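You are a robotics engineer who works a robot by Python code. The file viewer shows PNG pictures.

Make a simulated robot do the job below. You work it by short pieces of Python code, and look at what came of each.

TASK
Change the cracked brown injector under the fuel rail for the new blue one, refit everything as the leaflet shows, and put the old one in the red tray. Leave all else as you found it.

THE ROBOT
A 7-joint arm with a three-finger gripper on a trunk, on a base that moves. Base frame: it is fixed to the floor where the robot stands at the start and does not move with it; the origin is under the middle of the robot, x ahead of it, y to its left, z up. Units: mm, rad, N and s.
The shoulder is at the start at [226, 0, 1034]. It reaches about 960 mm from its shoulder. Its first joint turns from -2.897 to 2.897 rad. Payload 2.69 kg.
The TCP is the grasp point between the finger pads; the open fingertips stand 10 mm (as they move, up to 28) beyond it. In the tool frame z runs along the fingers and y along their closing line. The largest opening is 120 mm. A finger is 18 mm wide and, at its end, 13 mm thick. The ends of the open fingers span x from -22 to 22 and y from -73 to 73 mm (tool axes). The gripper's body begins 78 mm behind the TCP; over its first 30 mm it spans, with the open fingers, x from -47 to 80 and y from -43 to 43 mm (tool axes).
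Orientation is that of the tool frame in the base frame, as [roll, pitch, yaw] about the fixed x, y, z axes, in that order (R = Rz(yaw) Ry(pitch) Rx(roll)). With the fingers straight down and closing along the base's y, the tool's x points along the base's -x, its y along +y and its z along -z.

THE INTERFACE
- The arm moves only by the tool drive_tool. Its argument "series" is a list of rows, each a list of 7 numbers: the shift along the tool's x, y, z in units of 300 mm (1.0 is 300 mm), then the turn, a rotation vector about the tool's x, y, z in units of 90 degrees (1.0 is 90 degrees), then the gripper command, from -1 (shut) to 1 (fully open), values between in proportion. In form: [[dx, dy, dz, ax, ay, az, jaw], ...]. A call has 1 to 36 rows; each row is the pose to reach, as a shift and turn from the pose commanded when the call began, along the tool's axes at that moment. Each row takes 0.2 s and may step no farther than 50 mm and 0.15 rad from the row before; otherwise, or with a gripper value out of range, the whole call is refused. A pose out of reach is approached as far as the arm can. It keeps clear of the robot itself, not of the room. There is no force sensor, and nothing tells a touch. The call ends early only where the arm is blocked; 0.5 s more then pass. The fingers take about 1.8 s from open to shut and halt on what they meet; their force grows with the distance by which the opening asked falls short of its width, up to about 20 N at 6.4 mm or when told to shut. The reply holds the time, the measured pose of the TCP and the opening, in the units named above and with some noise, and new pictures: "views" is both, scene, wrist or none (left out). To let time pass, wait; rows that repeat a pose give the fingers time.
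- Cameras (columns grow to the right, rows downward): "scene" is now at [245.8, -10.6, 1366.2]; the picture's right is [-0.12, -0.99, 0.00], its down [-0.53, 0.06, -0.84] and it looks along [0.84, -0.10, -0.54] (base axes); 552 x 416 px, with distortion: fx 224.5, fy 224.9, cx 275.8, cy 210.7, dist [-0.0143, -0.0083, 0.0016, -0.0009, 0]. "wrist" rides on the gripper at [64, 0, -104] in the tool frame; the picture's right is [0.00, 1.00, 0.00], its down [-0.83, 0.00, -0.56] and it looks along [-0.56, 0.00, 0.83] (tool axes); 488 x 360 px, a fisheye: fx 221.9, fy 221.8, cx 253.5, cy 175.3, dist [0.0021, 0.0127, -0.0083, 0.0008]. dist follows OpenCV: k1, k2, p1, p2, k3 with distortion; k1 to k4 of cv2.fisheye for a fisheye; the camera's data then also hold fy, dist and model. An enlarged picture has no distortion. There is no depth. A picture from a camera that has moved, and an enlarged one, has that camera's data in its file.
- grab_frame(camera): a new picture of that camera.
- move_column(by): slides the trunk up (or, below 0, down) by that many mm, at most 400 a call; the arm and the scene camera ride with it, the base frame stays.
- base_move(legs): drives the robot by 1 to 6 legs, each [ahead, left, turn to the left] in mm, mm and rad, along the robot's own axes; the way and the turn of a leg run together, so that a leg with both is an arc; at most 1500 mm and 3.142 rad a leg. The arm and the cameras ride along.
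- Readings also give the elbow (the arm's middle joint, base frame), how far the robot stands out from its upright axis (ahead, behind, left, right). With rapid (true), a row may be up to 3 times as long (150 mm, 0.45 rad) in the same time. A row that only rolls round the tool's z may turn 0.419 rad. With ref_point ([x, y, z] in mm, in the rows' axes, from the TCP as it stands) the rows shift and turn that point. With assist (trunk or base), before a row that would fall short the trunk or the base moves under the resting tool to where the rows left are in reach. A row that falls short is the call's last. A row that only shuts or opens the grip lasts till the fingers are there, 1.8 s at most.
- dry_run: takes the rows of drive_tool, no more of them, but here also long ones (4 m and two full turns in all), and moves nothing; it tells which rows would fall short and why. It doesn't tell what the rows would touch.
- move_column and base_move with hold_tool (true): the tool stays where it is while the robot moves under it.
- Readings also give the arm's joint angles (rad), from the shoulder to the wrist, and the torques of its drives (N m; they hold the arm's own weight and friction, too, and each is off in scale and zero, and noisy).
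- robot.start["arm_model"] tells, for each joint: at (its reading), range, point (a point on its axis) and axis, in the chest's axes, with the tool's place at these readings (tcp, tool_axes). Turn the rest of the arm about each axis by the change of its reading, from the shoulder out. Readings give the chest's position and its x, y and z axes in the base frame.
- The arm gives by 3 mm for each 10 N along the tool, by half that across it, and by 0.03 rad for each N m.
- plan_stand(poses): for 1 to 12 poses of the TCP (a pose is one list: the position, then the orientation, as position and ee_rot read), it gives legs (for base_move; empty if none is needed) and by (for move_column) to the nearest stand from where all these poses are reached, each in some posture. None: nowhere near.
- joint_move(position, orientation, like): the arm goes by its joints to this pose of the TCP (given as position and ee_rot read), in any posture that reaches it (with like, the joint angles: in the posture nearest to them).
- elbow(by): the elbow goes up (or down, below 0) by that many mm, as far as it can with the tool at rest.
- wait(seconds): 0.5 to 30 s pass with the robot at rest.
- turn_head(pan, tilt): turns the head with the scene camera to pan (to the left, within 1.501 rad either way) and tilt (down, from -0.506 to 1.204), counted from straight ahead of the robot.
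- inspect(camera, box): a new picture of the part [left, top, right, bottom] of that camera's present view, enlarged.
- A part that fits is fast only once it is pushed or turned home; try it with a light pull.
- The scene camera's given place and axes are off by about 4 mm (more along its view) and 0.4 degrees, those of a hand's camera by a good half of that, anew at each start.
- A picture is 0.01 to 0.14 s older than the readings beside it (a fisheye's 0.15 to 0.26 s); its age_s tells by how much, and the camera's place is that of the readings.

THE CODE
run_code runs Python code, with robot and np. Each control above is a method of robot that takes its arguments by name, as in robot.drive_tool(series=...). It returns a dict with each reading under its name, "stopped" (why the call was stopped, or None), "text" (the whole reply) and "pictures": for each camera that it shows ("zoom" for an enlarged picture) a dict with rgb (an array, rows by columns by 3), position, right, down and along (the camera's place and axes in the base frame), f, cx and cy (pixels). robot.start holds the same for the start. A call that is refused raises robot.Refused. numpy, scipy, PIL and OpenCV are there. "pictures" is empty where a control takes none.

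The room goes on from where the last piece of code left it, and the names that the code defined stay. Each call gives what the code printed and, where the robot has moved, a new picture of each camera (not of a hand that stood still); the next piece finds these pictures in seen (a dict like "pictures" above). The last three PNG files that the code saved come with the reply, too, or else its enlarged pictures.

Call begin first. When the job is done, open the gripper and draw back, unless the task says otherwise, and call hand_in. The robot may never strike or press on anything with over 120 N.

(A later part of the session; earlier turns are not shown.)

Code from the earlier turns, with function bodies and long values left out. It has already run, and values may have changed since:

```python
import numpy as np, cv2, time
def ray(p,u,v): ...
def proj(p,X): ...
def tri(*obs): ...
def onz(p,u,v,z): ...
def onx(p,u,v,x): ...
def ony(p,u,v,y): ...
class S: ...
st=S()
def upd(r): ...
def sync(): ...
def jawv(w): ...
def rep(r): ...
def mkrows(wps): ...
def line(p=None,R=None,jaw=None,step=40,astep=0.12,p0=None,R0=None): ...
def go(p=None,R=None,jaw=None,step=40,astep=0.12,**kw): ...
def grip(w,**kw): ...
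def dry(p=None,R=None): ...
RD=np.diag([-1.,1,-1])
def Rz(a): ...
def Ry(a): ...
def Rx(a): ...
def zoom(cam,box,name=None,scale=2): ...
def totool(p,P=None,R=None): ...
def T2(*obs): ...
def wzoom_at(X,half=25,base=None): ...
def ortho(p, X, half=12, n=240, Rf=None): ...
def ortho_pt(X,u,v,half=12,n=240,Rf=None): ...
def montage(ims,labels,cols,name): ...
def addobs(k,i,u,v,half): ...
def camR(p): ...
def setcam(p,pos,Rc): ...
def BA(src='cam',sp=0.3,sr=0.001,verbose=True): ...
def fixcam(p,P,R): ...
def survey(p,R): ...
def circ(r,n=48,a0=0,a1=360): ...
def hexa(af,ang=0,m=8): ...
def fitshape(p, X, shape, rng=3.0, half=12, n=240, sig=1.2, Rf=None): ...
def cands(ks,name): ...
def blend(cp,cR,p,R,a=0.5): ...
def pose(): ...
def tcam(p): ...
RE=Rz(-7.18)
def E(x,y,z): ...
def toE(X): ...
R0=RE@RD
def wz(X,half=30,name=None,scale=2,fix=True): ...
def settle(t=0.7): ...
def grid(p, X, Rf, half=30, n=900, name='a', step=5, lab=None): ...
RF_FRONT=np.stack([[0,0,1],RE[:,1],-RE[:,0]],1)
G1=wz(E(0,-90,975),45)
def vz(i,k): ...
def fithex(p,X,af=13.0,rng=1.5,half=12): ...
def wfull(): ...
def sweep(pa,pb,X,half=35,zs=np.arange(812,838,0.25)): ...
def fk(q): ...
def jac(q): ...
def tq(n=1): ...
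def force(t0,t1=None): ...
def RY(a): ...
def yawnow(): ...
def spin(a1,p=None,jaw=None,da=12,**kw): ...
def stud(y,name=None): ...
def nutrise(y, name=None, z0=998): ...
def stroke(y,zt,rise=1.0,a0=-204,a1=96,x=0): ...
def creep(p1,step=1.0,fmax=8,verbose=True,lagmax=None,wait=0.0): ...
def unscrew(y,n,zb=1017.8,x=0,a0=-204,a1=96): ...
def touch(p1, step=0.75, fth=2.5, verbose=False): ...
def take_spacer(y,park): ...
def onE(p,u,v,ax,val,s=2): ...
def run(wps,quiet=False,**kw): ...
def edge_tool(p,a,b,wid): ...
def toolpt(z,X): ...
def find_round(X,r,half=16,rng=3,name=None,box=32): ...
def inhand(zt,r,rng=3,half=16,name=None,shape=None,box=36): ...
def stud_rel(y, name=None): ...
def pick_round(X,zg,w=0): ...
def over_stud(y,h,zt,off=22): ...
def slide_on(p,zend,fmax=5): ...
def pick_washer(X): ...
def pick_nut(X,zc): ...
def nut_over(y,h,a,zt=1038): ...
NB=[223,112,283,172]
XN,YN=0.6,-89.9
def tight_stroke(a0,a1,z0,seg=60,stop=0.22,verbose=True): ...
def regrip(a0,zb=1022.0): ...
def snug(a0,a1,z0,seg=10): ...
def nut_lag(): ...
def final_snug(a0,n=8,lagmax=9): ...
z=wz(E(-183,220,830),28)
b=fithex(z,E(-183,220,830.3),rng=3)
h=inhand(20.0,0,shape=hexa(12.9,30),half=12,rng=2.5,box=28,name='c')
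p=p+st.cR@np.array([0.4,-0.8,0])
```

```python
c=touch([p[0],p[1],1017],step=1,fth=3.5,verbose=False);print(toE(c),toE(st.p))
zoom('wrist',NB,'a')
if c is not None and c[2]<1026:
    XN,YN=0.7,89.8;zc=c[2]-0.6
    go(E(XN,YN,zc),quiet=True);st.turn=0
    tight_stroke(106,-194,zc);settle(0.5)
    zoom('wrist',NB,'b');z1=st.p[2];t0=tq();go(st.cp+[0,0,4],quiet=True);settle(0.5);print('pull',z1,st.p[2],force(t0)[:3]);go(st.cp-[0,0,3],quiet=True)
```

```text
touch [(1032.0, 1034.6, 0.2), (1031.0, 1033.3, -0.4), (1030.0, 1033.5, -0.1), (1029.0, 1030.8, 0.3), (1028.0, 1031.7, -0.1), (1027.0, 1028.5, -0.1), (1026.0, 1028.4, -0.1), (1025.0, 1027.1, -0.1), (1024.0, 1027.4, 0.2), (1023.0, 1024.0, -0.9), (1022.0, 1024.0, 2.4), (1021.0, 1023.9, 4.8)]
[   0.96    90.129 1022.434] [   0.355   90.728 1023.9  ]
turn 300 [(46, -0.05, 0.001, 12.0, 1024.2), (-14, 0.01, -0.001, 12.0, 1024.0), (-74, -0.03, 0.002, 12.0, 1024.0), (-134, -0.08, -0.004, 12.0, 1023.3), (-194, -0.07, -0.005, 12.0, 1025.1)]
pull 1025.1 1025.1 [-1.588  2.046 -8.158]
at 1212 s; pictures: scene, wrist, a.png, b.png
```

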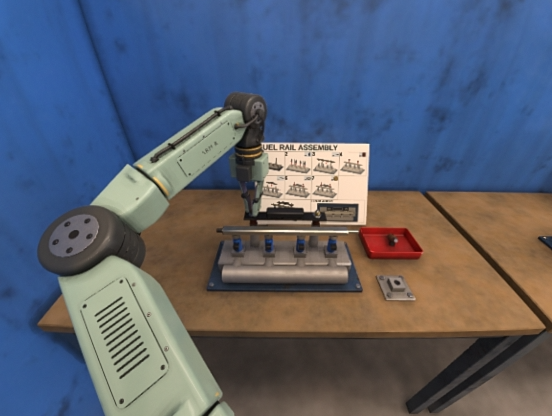

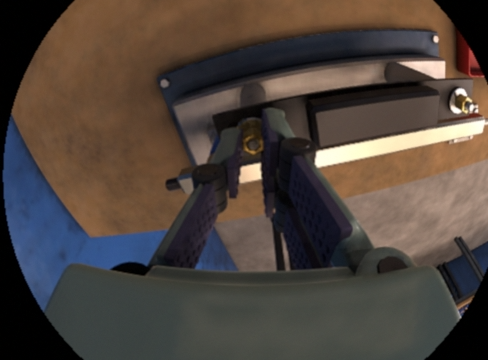

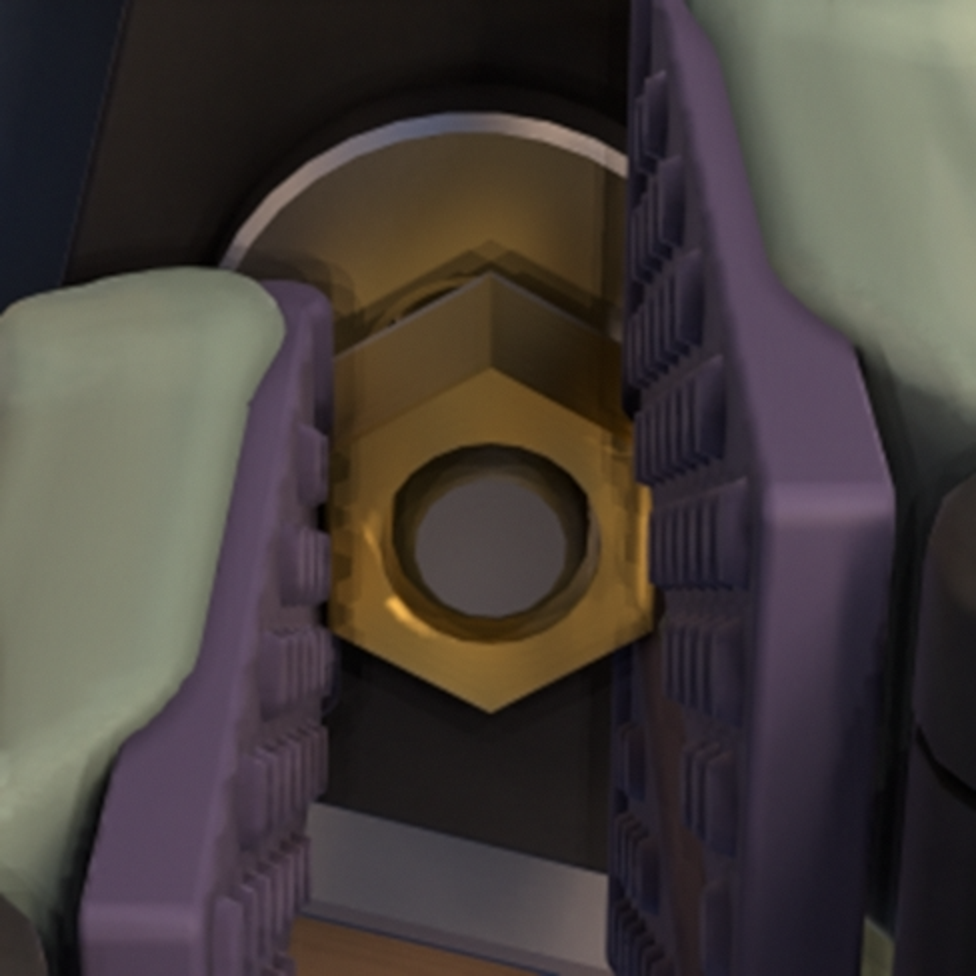

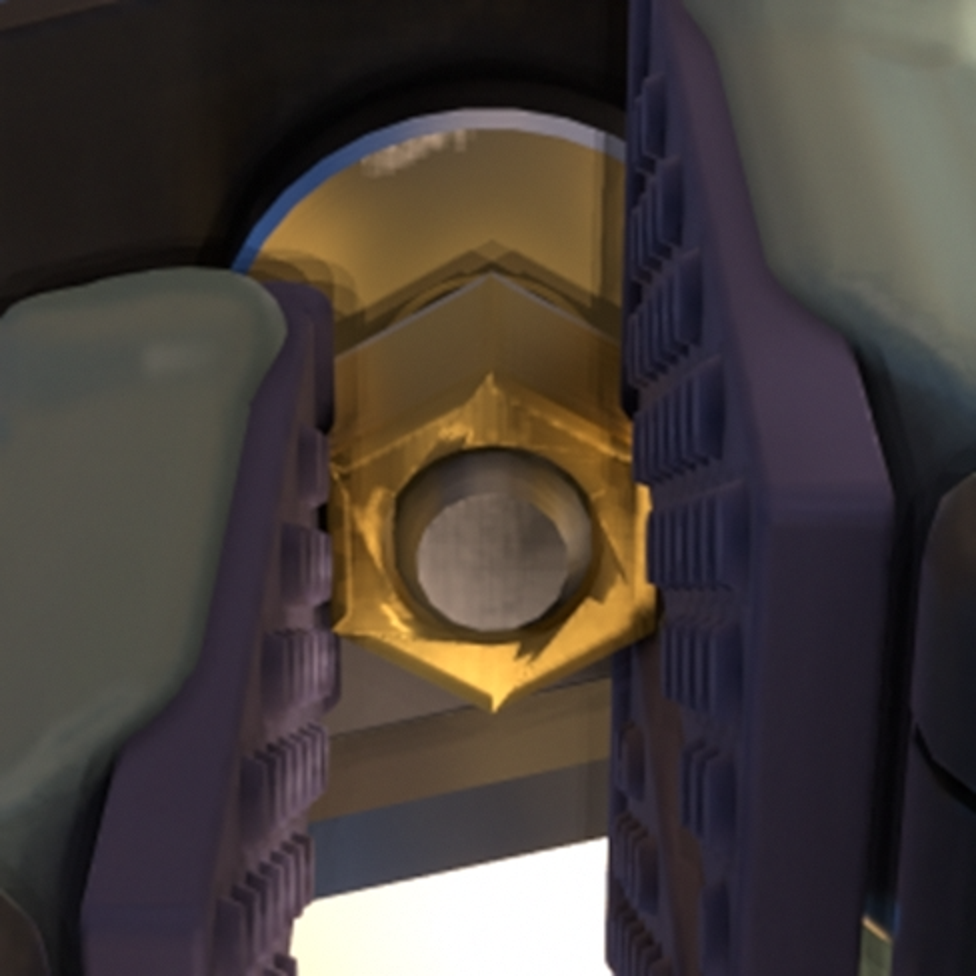

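```python
for i in range(3):
    z0=regrip(106)
    if tight_stroke(106,-194,z0): break
z0=regrip(106);print(st.w)
done=snug(106,-194,z0,seg=15);settle(0.5);print(done,st.r['joint torques'])
lag,im=nut_lag();print('lag',lag,st.yaw)
zoom('wrist',NB,'a');
```

```text
turn 600 [(46, -0.09, 0.002, 12.1, 1023.4), (-14, -0.03, -0.006, 12.1, 1022.9), (-74, 0.01, -0.007, 12.1, 1022.7), (-134, 0.01, -0.009, 12.1, 1022.3), (-194, -0.05, -0.003, 12.1, 1022.1)]
turn 900 [(46, -0.06, -0.005, 12.2, 1022.5), (-14, -0.1, -0.006, 12.2, 1021.4), (-74, -0.05, -0.002, 12.2, 1021.2), (-134, -0.01, -0.002, 12.2, 1021.5), (-194, -0.07, -0.005, 12.2, 1021.3)]
turn 1200 [(46, -0.03, -0.005, 11.8, 1020.8), (-14, -0.08, -0.005, 11.8, 1021.2), (-74, 0.01, -0.003, 11.8, 1021.0), (-134, 0.0, -0.007, 11.8, 1020.9), (-194, -0.06, -0.002, 11.8, 1020.4)]
12.0
1215 91 -0.01 -0.003 12.0 1021.2
1230 76 -0.05 -0.001 12.0 1021.1
1245 61 -0.07 -0.007 12.0 1020.0
1260 46 0.0 -0.006 12.0 1019.9
1275 31 -0.06 -0.005 12.0 1019.8
1290 16 -0.02 -0.0 12.0 1019.8
1305 1 -0.02 0.0 12.0 1019.7
1320 -14 -0.05 -0.005 12.0 1021.3
1335 -29 -0.06 -0.003 12.0 1021.2
1350 -44 -0.02 -0.001 12.0 1021.2
1365 -59 0.04 -0.003 12.0 1021.1
1380 -74 0.02 0.0 12.0 1021.1
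1395 -89 0.04 -0.004 12.0 1019.3
1410 -104 0.06 0.003 12.0 1019.2
1425 -119 0.01 0.002 12.0 1019.1
1440 -134 0.04 -0.003 12.0 1019.1
1455 -149 0.12 0.003 12.0 1019.0
1470 -164 0.09 0.001 12.0 1020.0
1485 -179 0.1 -0.0 12.0 1019.9
1500 -194 0.16 0.003 12.0 1019.9
False [0.23, 16.94, -10.09, 0.04, -0.37, 0.37, 0.1]
lag 2.5 -194
at 1288 s; pictures: scene, wrist, a.png
```

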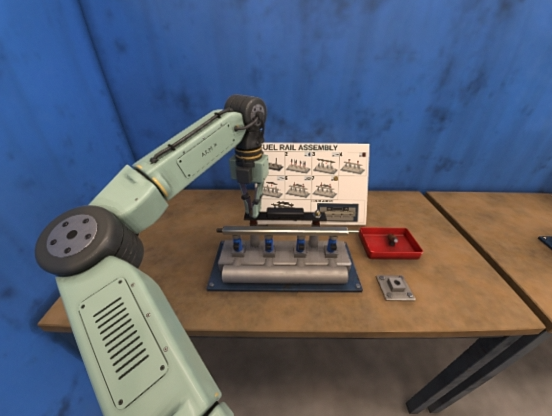

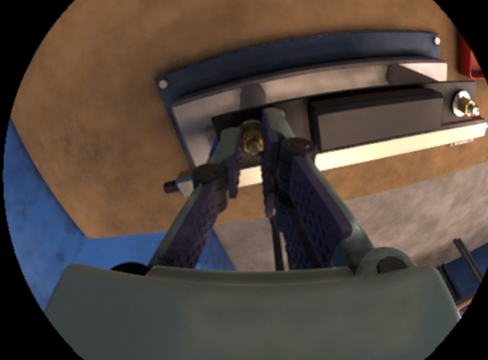

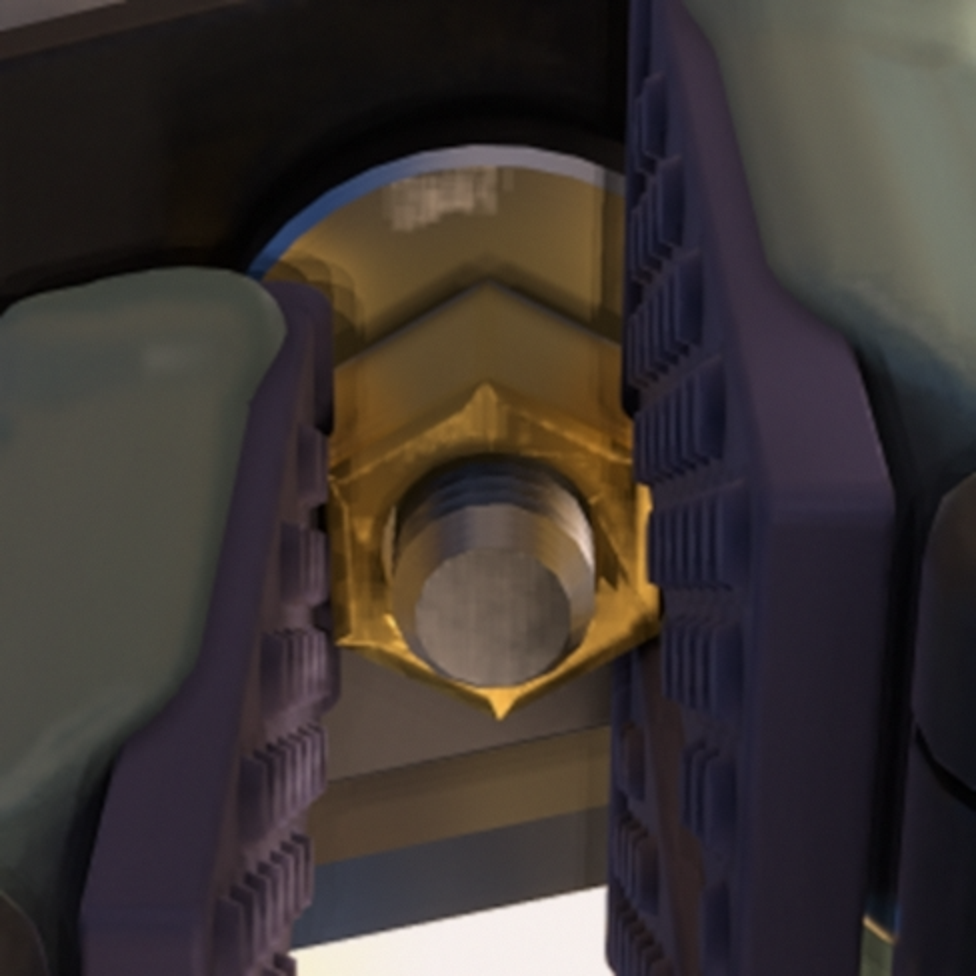

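```python
lag=final_snug(108,n=14)
lag=final_snug(round(st.yaw+lag),n=10);zoom('wrist',NB,'a');
```

```text
start 11.8 1.0 49.0
1505 103 t7 0.12 0.07 w 11.8 lag 4.0 nut 47.0
1510 98 t7 0.06 0.02 w 11.8 lag 5.5 nut 43.5
1515 93 t7 0.14 0.08 w 11.8 lag 5.5 nut 38.5
1520 88 t7 0.14 0.08 w 11.8 lag 7.0 nut 35.0
1525 83 t7 0.21 0.11 w 11.8 lag 5.5 nut 28.5
1530 78 t7 0.19 0.12 w 12.5 lag 7.0 nut 25.0
1535 73 t7 0.13 0.09 w 12.5 lag 8.5 nut 21.5
1540 68 t7 0.22 0.15 w 13.0 lag 10.0 nut 18.0
start 11.7 -0.5 17.5
1545 73 t7 0.21 0.17 w 11.7 lag 4.0 nut 17.0
1550 68 t7 0.22 0.15 w 12.3 lag 10.0 nut 18.0
at 1311 s; pictures: scene, wrist, b.png, a.png
```

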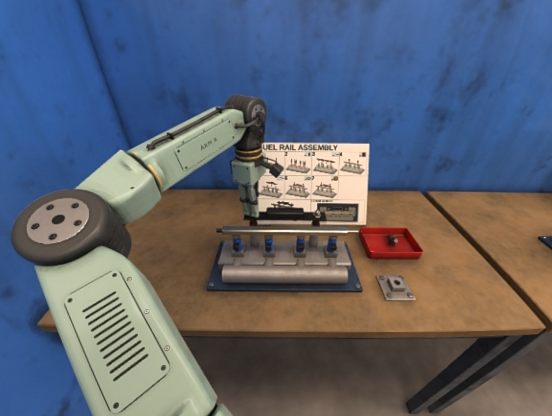

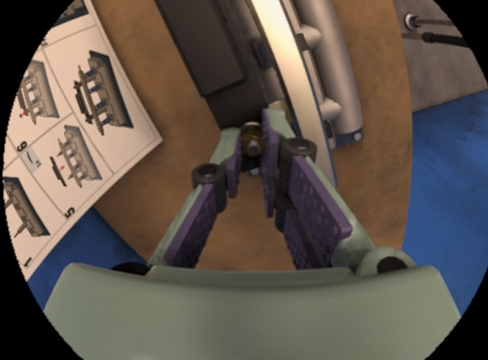

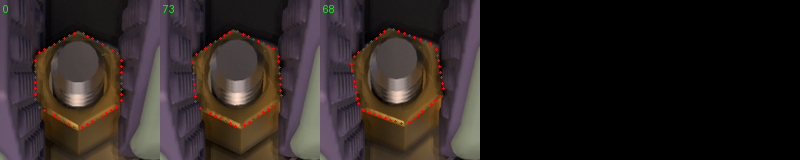

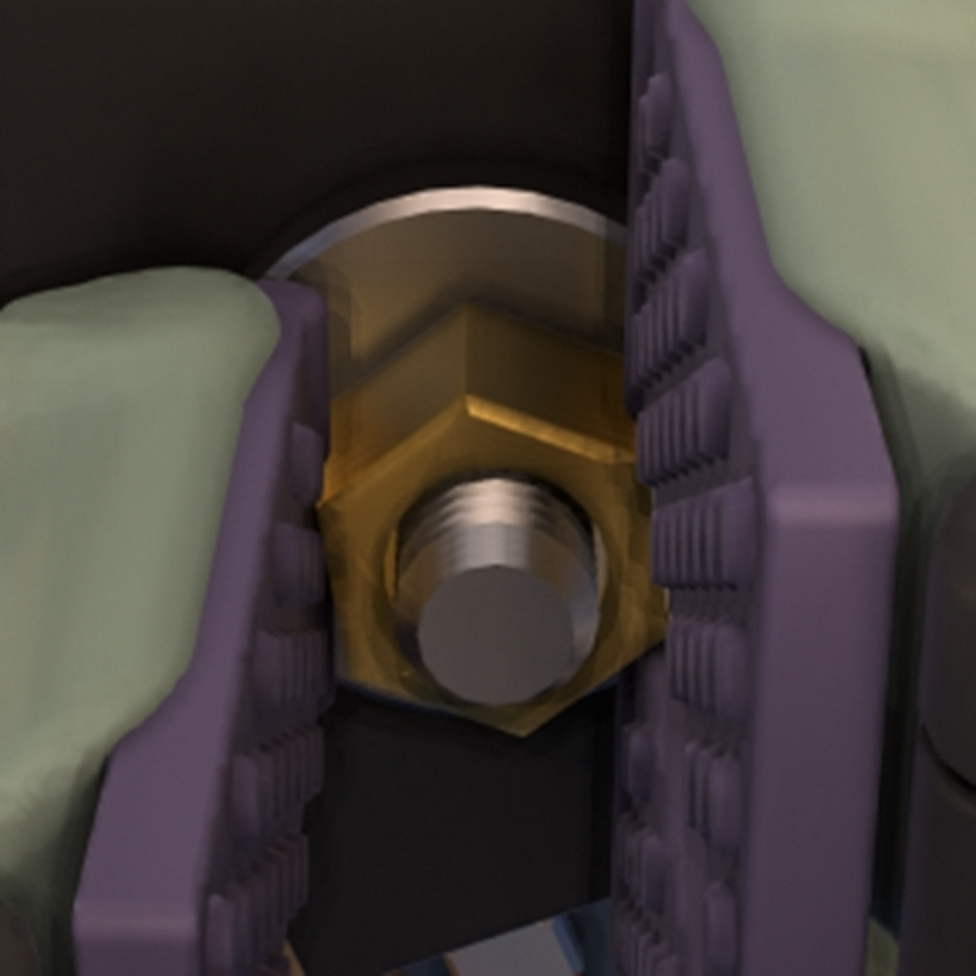

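```python
grip(22,quiet=True);go(E(XN,YN,1040),step=8,quiet=True);go(E(XN,YN,1065),quiet=True);spin(0,jaw=1,quiet=True)
RV=RE@Ry(-40)@RD
go(E(-90,90,1065),quiet=True);go(E(-90,90,1060),RV,quiet=True);go(E(-90,90,1020),quiet=True);settle()
GL=wz(E(0,90,975),45);GL2=wz(E(-40,90,930),75,'b')
go(E(-90,-90,1020),quiet=True);settle()
GR=wz(E(0,-90,975),45);GR2=wz(E(-40,-90,930),75,'c')
ims=[grid(g,E(0,y,982),RF_FRONT,28,n=400,name=None) for g,y in((G1,-90),(GR,-90),(GL,90))]
montage(ims,['','',''],3,'a')
```

```text
at 1321 s; pictures: scene, wrist, b.png, c.png, a.png
```

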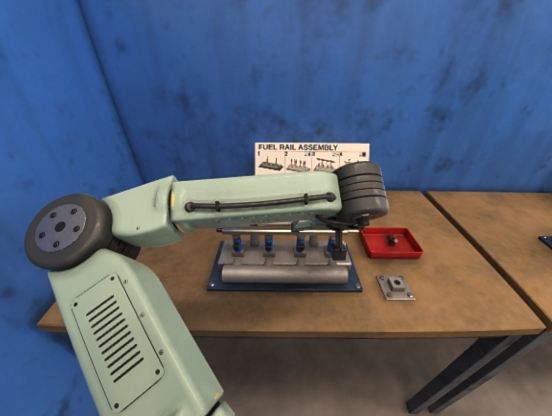

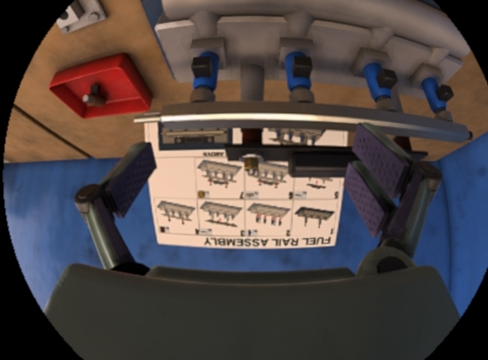

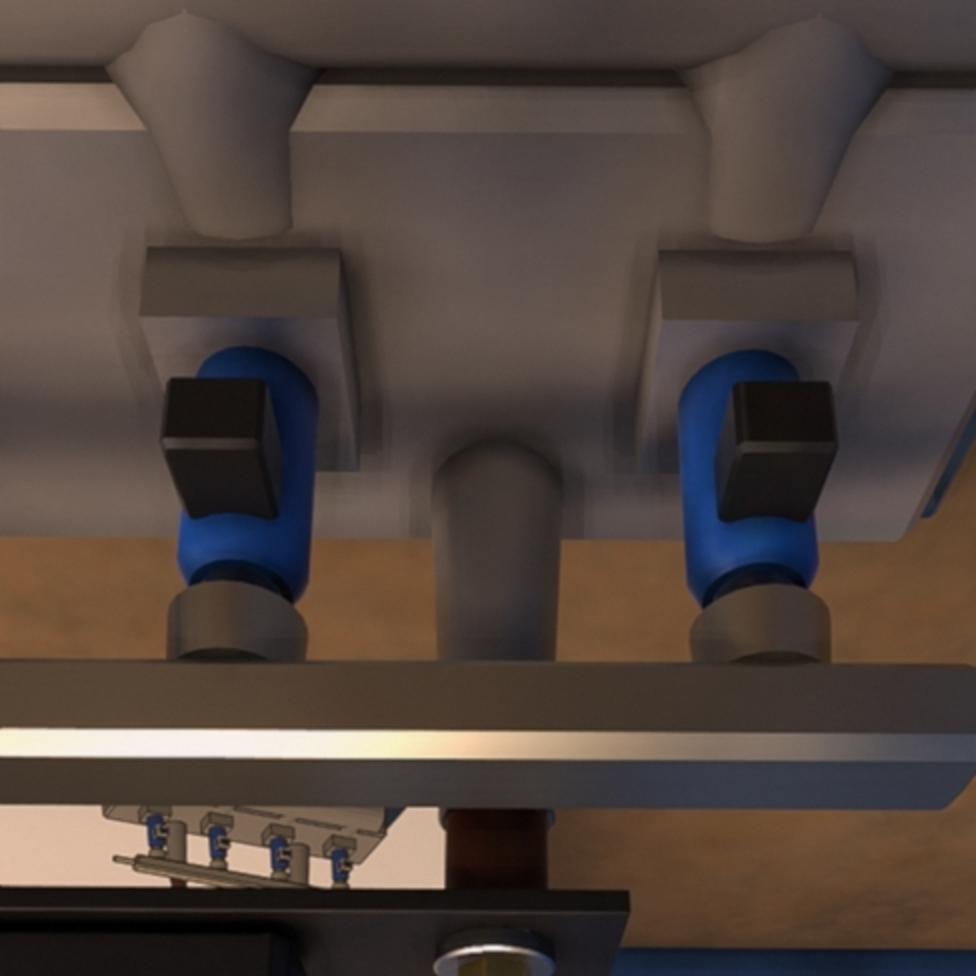

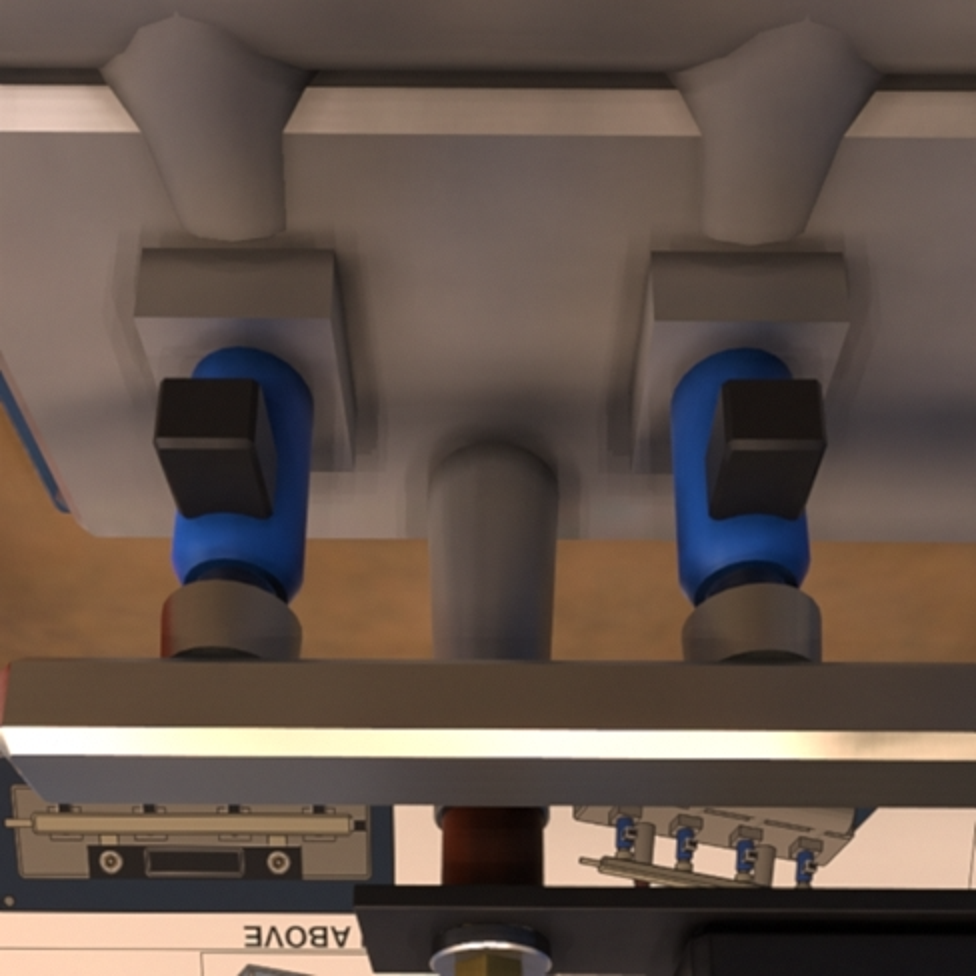

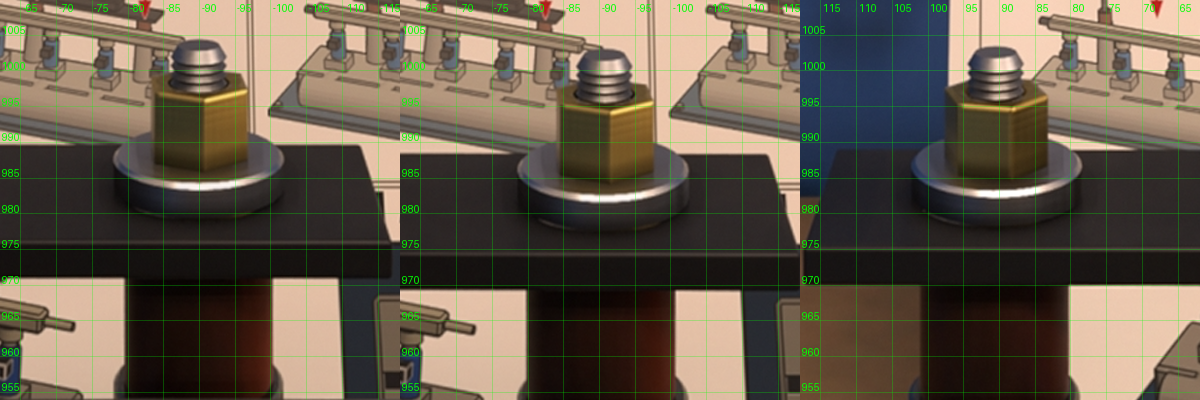

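```python
go(E(-100,-90,1070),quiet=True);go(E(-150,0,1085),R0,quiet=True);go(E(-230,200,1085),quiet=True);settle(2.0)
zoom('scene',[195,140,440,325],'a');zoom('scene',[355,215,430,272],'b');print(st.w,st.p)
```

```text
119.9 [ 546.   138.1 1086.9]
at 1328 s; pictures: scene, wrist, a.png, b.png
```

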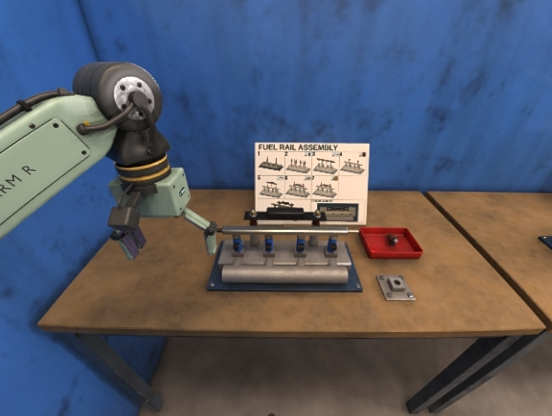

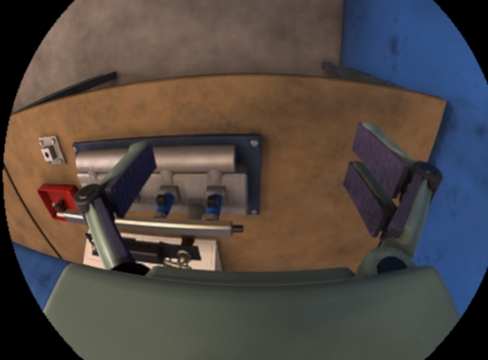

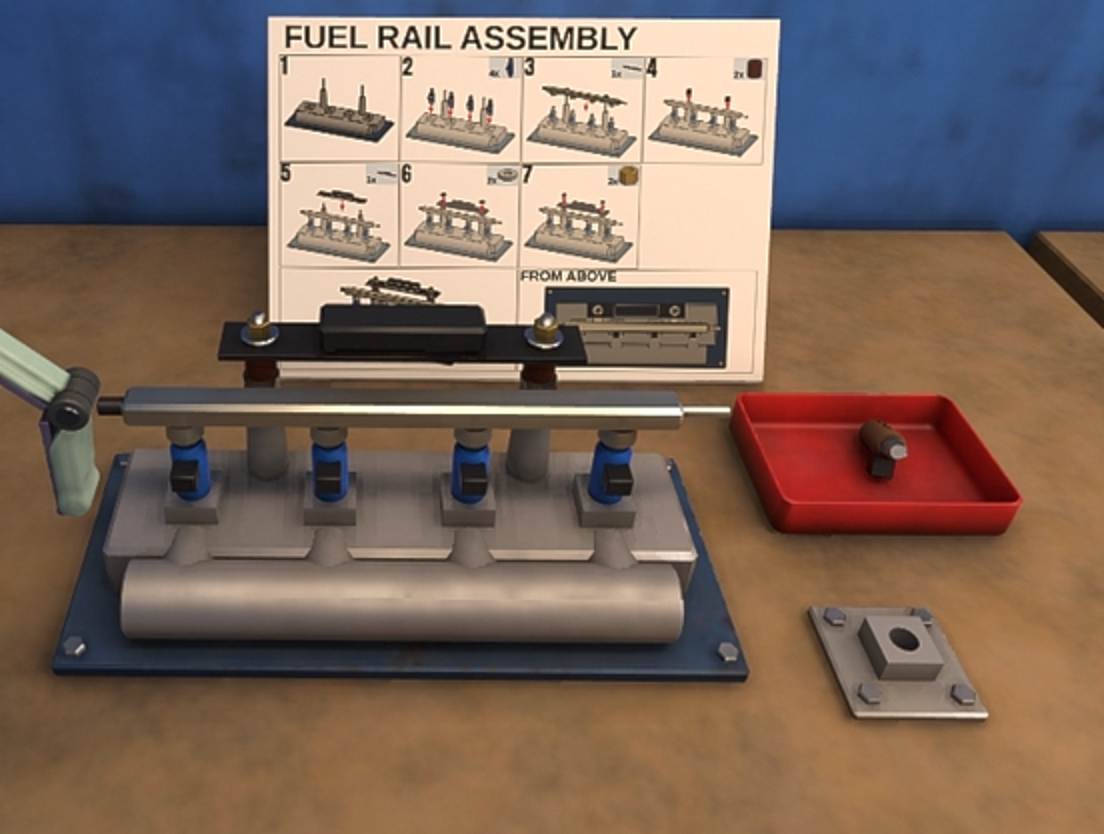

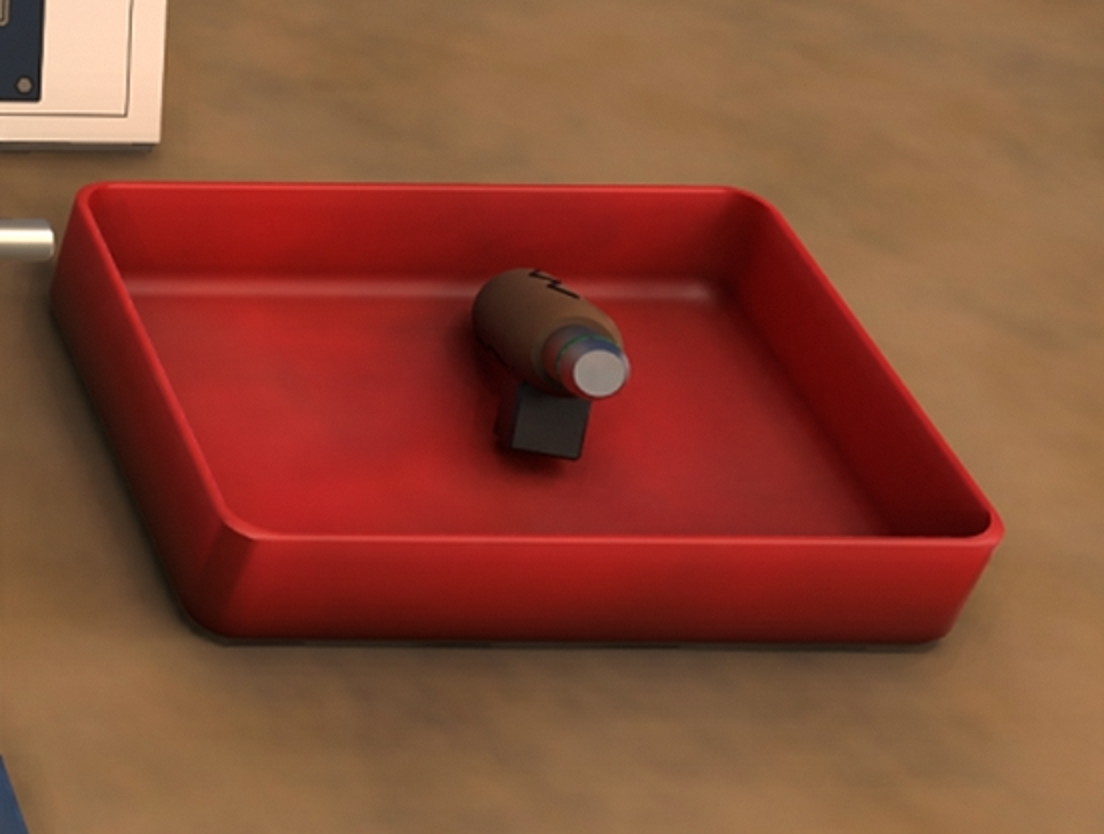

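Request:
hand_in()

```text
Handed in.
```

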